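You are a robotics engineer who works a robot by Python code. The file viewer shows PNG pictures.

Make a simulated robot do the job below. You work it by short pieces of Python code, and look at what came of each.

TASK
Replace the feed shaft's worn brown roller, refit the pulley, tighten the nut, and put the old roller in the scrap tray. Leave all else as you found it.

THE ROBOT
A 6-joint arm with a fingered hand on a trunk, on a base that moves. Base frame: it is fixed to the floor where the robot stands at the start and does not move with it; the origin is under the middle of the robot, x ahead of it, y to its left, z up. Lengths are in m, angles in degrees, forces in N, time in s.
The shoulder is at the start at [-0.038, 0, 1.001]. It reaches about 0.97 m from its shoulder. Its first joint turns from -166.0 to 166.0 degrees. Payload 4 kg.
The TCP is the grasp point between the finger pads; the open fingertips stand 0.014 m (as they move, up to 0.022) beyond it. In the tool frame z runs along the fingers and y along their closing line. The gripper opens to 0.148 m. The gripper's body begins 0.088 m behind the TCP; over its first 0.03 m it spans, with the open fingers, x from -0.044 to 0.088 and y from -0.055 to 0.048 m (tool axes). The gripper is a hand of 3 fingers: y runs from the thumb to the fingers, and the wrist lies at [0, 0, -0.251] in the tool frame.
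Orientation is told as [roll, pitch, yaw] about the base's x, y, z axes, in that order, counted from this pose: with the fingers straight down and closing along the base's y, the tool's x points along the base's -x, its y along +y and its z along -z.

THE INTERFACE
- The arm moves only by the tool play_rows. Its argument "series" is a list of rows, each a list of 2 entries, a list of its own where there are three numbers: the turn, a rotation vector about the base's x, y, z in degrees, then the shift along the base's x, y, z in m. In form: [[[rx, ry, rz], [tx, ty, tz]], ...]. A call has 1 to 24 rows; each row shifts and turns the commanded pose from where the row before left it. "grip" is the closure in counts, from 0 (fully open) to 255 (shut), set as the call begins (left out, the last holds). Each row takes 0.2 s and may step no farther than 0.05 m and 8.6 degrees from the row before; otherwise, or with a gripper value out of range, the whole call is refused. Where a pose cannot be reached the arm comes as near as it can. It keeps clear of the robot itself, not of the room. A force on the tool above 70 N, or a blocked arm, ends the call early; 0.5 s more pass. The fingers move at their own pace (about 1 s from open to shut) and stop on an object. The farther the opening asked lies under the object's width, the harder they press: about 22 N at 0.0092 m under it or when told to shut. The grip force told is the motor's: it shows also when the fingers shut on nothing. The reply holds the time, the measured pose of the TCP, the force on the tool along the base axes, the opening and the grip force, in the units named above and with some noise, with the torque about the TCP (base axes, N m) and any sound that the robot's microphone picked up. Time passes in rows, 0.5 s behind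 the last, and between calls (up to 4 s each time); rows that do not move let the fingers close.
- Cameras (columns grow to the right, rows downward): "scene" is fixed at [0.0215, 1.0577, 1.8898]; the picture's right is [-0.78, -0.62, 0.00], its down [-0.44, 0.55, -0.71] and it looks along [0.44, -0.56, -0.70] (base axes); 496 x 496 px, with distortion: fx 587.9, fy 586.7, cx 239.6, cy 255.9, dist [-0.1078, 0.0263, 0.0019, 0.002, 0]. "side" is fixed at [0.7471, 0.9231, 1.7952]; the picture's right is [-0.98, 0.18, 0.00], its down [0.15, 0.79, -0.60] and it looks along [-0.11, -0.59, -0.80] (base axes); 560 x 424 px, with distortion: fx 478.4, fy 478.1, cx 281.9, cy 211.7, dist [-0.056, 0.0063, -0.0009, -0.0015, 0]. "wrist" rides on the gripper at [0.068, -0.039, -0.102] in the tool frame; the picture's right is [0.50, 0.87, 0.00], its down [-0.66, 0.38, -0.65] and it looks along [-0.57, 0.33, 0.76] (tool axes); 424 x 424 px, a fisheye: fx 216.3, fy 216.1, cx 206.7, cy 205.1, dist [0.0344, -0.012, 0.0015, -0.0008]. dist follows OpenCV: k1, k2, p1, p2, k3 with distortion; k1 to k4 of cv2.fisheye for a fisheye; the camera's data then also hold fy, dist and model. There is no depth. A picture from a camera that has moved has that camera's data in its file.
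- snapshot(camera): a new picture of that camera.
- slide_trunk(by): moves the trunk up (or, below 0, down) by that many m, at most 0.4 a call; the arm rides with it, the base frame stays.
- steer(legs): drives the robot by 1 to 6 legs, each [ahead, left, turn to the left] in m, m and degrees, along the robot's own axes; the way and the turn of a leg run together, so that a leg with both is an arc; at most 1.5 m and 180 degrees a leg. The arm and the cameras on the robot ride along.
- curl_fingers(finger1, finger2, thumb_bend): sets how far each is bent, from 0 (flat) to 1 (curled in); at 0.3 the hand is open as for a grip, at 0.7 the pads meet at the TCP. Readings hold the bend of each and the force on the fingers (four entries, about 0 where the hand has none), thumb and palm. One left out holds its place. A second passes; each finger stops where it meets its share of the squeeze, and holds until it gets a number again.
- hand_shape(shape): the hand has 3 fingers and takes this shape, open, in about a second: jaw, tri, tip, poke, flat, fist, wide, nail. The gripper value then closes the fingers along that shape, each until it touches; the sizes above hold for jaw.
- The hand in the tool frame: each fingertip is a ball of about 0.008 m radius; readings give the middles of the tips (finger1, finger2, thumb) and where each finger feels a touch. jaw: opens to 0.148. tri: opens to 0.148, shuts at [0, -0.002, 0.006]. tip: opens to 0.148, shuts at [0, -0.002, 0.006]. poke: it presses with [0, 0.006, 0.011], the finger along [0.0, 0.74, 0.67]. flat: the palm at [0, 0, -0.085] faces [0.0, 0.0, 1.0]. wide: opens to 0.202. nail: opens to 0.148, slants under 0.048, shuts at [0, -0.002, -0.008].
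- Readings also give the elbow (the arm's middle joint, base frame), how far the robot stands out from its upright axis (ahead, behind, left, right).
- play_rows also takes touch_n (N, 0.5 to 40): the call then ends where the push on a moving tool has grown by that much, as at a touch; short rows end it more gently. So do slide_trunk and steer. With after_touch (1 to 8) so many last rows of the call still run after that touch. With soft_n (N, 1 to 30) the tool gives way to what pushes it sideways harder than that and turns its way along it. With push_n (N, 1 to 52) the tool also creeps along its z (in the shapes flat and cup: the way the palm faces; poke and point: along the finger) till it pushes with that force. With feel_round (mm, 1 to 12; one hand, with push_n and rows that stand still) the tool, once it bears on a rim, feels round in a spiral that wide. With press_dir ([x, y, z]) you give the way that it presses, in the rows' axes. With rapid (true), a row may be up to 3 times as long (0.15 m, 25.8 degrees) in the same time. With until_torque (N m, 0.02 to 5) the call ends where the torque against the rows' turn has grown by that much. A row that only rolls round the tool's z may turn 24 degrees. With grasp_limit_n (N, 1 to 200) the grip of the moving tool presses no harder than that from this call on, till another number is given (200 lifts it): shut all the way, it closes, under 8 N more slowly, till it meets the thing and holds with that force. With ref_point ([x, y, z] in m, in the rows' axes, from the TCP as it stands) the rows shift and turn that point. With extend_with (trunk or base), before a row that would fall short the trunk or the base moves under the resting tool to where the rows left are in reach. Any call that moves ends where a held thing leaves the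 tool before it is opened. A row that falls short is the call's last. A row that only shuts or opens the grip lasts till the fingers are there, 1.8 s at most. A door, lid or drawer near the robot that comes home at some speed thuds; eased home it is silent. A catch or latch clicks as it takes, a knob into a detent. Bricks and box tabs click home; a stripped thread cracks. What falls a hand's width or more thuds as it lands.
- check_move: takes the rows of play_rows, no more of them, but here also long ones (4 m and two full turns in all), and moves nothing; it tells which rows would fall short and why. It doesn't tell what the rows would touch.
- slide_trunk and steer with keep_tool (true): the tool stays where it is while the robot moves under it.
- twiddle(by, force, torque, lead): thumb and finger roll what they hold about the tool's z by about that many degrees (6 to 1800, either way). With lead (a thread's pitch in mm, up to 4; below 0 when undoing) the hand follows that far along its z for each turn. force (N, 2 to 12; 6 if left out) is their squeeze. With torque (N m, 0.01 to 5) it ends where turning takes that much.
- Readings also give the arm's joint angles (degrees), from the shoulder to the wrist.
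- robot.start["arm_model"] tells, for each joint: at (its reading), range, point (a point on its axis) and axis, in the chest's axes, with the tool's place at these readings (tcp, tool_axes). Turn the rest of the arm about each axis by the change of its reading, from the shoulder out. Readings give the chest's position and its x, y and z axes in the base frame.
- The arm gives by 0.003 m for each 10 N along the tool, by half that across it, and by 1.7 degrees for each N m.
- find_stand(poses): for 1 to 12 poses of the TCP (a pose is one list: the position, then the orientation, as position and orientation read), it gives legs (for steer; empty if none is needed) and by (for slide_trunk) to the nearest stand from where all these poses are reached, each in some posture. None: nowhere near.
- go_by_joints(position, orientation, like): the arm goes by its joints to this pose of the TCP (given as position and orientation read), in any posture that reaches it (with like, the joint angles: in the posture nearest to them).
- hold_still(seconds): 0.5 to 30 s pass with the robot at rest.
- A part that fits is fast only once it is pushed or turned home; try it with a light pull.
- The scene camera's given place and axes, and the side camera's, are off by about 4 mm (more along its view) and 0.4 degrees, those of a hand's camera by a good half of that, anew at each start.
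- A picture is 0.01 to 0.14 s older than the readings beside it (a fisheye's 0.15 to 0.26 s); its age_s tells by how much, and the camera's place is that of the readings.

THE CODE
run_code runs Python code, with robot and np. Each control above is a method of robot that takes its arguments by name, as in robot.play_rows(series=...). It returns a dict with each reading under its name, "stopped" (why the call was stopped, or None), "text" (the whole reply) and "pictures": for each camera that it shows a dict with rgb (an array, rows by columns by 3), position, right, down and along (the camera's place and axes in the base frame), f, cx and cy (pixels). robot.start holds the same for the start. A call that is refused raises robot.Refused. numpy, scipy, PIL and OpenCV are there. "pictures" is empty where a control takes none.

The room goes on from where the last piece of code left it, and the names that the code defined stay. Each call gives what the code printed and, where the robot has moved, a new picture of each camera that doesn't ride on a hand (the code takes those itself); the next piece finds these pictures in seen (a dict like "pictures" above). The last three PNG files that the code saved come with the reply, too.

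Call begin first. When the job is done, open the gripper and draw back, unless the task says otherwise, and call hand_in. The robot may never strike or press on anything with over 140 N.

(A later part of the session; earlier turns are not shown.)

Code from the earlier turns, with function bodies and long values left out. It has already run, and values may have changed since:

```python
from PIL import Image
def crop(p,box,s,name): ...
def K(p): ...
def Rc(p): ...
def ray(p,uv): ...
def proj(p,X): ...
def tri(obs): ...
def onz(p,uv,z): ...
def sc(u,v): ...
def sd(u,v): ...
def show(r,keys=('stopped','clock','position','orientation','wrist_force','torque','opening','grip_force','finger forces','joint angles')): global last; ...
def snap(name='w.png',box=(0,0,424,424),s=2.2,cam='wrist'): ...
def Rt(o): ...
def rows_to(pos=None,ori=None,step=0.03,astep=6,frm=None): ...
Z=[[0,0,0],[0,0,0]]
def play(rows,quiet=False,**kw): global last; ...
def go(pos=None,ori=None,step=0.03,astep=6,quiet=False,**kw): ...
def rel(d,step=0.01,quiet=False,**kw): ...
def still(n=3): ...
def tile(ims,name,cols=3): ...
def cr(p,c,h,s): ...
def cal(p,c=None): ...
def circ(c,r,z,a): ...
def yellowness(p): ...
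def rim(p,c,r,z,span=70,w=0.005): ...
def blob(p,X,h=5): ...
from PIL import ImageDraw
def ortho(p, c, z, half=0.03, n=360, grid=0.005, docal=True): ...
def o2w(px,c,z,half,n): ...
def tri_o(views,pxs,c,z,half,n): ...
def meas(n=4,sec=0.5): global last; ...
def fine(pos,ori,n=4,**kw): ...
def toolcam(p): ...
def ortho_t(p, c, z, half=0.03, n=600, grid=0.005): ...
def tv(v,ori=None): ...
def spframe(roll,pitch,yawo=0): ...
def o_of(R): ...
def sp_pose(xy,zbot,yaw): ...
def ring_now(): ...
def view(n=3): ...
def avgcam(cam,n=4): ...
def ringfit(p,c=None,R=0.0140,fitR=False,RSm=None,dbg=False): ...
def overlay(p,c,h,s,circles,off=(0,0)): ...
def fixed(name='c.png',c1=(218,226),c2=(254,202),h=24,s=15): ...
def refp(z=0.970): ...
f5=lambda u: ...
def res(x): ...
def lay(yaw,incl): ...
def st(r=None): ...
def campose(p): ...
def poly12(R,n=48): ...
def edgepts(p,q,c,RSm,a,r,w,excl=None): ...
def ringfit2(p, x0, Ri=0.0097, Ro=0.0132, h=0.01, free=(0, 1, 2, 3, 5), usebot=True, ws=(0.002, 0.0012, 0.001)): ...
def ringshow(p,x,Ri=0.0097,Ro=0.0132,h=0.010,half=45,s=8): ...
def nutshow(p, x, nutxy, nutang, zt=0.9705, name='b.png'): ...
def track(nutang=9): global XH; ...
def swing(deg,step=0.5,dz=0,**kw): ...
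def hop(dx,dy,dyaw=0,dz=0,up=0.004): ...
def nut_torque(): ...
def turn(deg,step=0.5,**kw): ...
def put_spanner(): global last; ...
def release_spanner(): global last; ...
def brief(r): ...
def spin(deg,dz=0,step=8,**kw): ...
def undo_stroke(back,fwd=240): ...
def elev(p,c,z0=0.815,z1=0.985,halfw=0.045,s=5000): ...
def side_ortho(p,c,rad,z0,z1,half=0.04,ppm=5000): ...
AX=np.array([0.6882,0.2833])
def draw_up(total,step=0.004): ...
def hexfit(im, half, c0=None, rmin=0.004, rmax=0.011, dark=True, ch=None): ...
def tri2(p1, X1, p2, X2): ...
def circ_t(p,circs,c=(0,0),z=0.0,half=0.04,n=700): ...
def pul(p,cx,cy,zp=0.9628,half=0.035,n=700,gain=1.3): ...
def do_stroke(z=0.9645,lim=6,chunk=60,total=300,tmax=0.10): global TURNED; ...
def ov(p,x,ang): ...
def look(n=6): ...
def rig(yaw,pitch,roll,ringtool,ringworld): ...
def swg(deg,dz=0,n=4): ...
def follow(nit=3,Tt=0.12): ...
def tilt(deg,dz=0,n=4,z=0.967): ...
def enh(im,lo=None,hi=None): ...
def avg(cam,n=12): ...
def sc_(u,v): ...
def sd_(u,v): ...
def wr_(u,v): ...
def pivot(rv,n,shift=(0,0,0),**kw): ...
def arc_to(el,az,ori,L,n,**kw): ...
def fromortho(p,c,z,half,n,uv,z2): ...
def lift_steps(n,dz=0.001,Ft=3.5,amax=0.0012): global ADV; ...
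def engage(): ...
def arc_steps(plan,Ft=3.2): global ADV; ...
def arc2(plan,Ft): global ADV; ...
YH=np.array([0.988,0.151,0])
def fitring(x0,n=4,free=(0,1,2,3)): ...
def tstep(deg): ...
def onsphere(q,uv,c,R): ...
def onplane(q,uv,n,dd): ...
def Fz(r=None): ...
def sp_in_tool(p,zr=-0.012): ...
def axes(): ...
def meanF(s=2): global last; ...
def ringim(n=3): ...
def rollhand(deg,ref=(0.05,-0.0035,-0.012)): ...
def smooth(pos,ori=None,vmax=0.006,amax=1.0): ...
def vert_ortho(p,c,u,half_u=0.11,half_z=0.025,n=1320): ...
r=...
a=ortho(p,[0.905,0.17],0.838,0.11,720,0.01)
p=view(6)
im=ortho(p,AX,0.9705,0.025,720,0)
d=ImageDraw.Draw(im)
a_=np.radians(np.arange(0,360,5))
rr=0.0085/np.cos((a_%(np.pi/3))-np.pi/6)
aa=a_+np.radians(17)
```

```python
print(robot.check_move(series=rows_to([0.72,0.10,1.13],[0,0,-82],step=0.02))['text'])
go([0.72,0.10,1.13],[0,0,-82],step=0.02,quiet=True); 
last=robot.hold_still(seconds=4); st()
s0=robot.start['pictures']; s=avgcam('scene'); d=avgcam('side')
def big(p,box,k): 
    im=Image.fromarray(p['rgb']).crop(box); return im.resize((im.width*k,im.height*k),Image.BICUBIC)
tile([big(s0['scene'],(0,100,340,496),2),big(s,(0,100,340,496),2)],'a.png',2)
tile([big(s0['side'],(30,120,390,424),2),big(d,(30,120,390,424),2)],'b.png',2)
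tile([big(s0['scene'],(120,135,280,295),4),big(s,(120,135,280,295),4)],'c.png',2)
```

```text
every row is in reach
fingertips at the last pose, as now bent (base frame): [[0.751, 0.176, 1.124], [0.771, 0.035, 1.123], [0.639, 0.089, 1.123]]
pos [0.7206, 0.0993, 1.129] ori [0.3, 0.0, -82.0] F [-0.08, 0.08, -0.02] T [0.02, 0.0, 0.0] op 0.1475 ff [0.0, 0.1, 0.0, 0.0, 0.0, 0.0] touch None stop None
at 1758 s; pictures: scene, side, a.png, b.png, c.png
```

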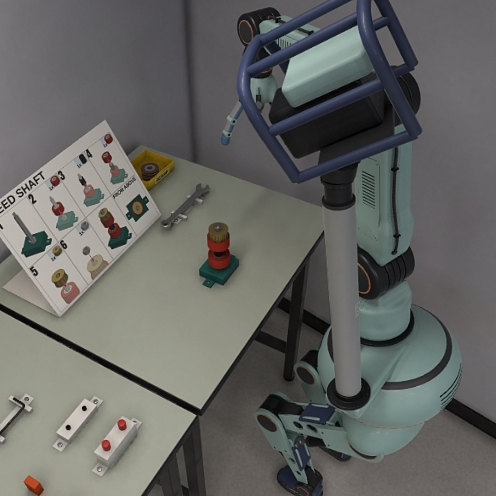

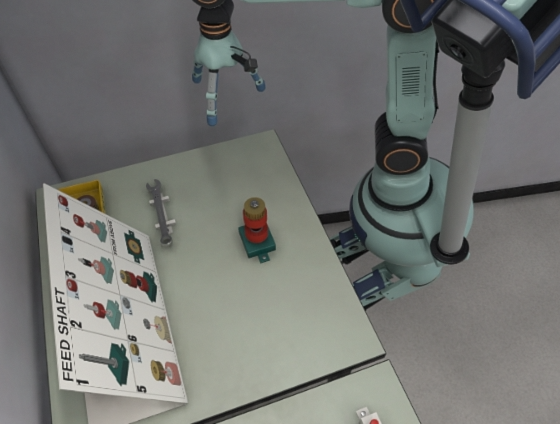

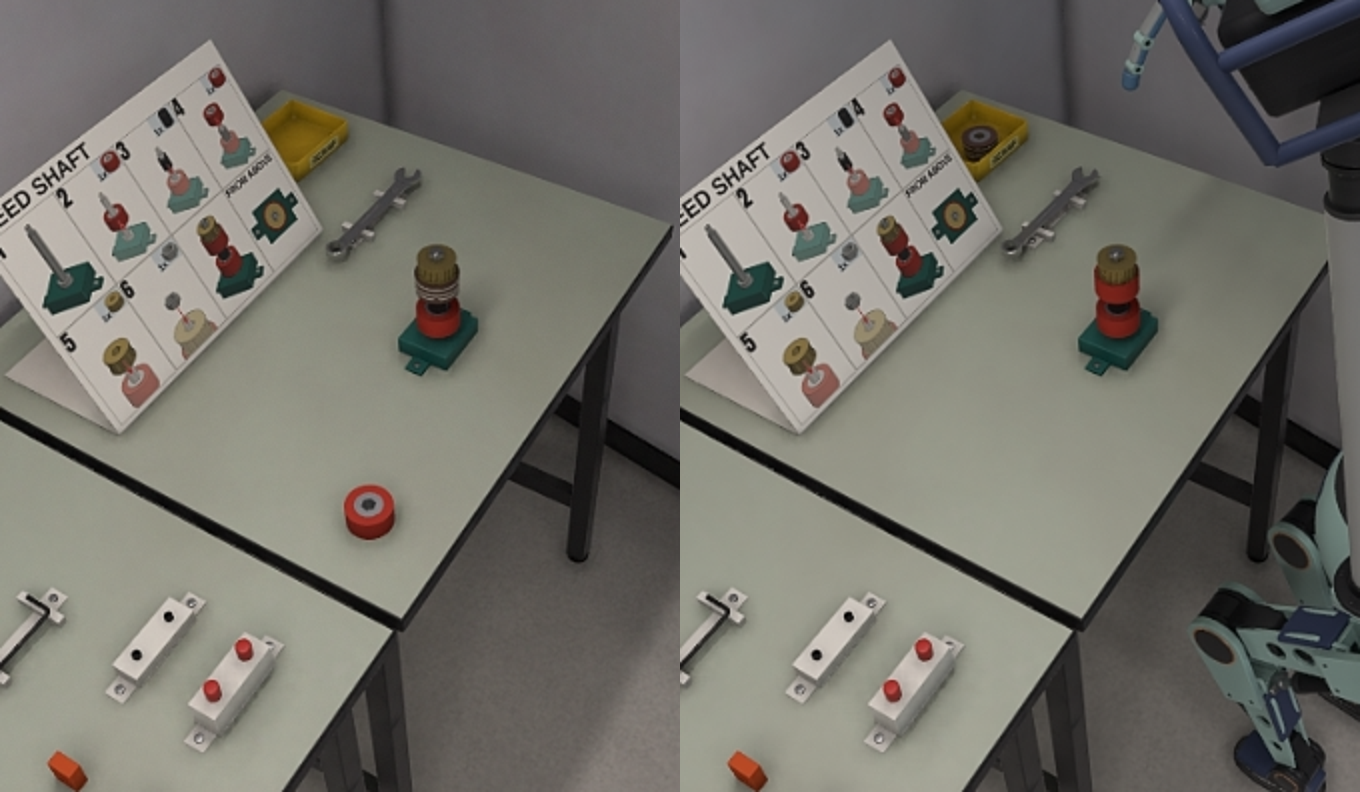

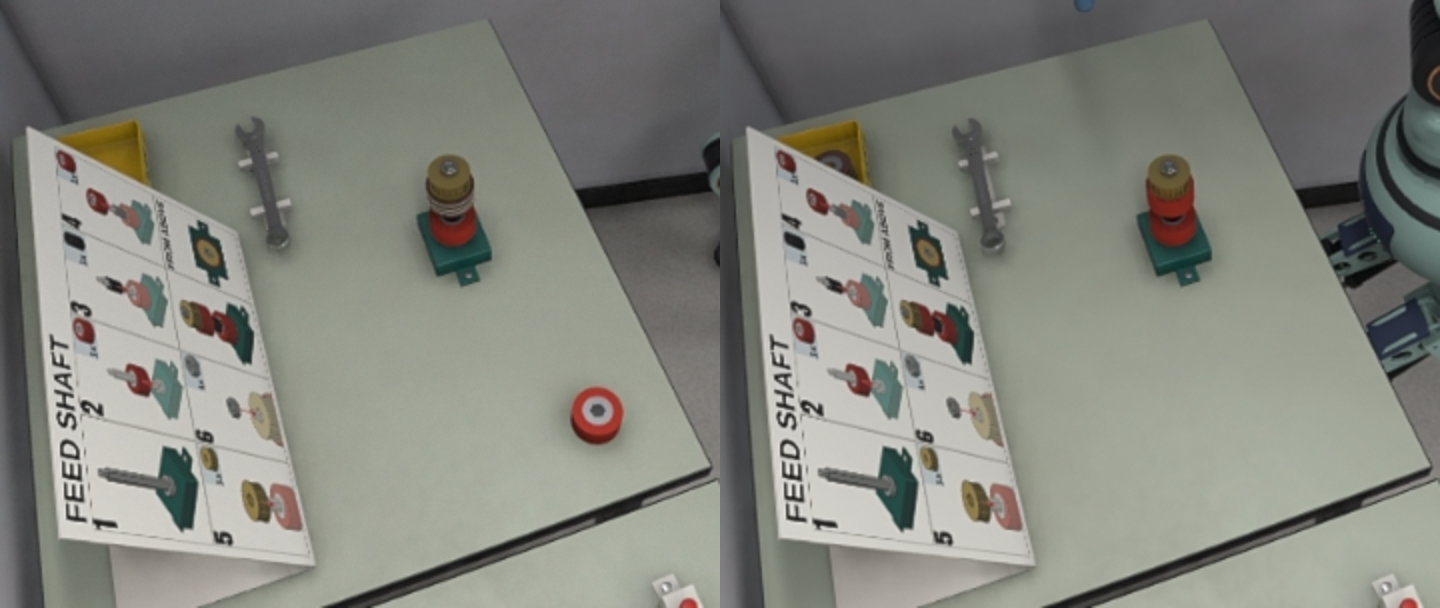

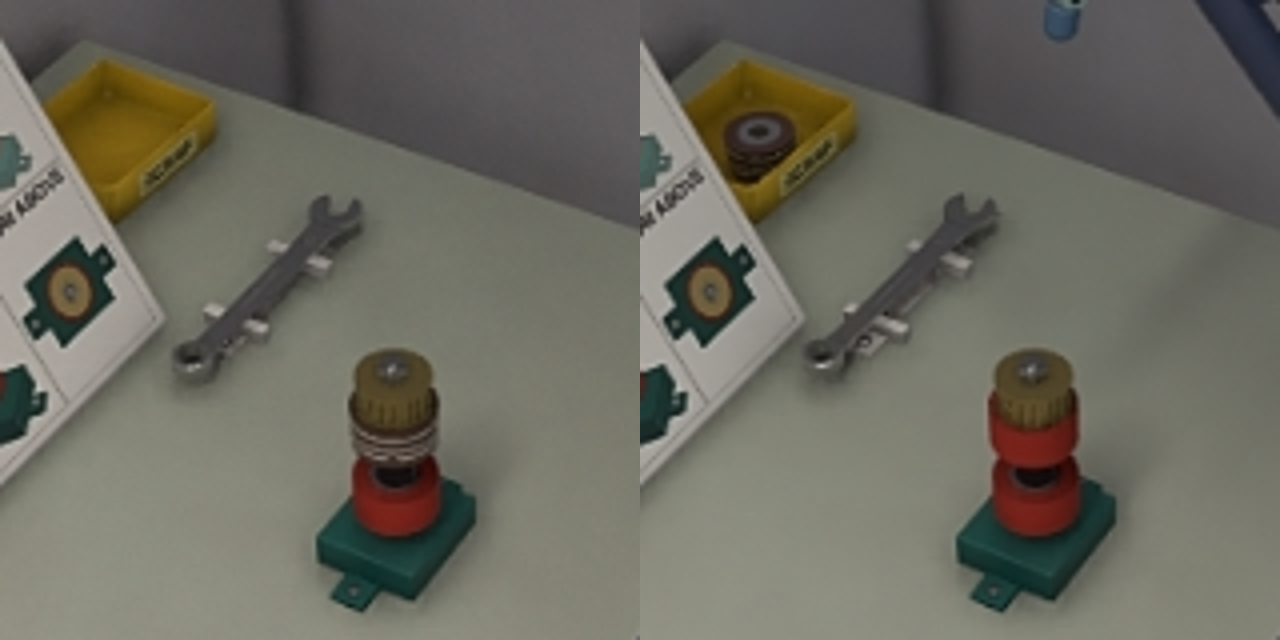

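Request:
hand_in()

```text
Handed in.
```

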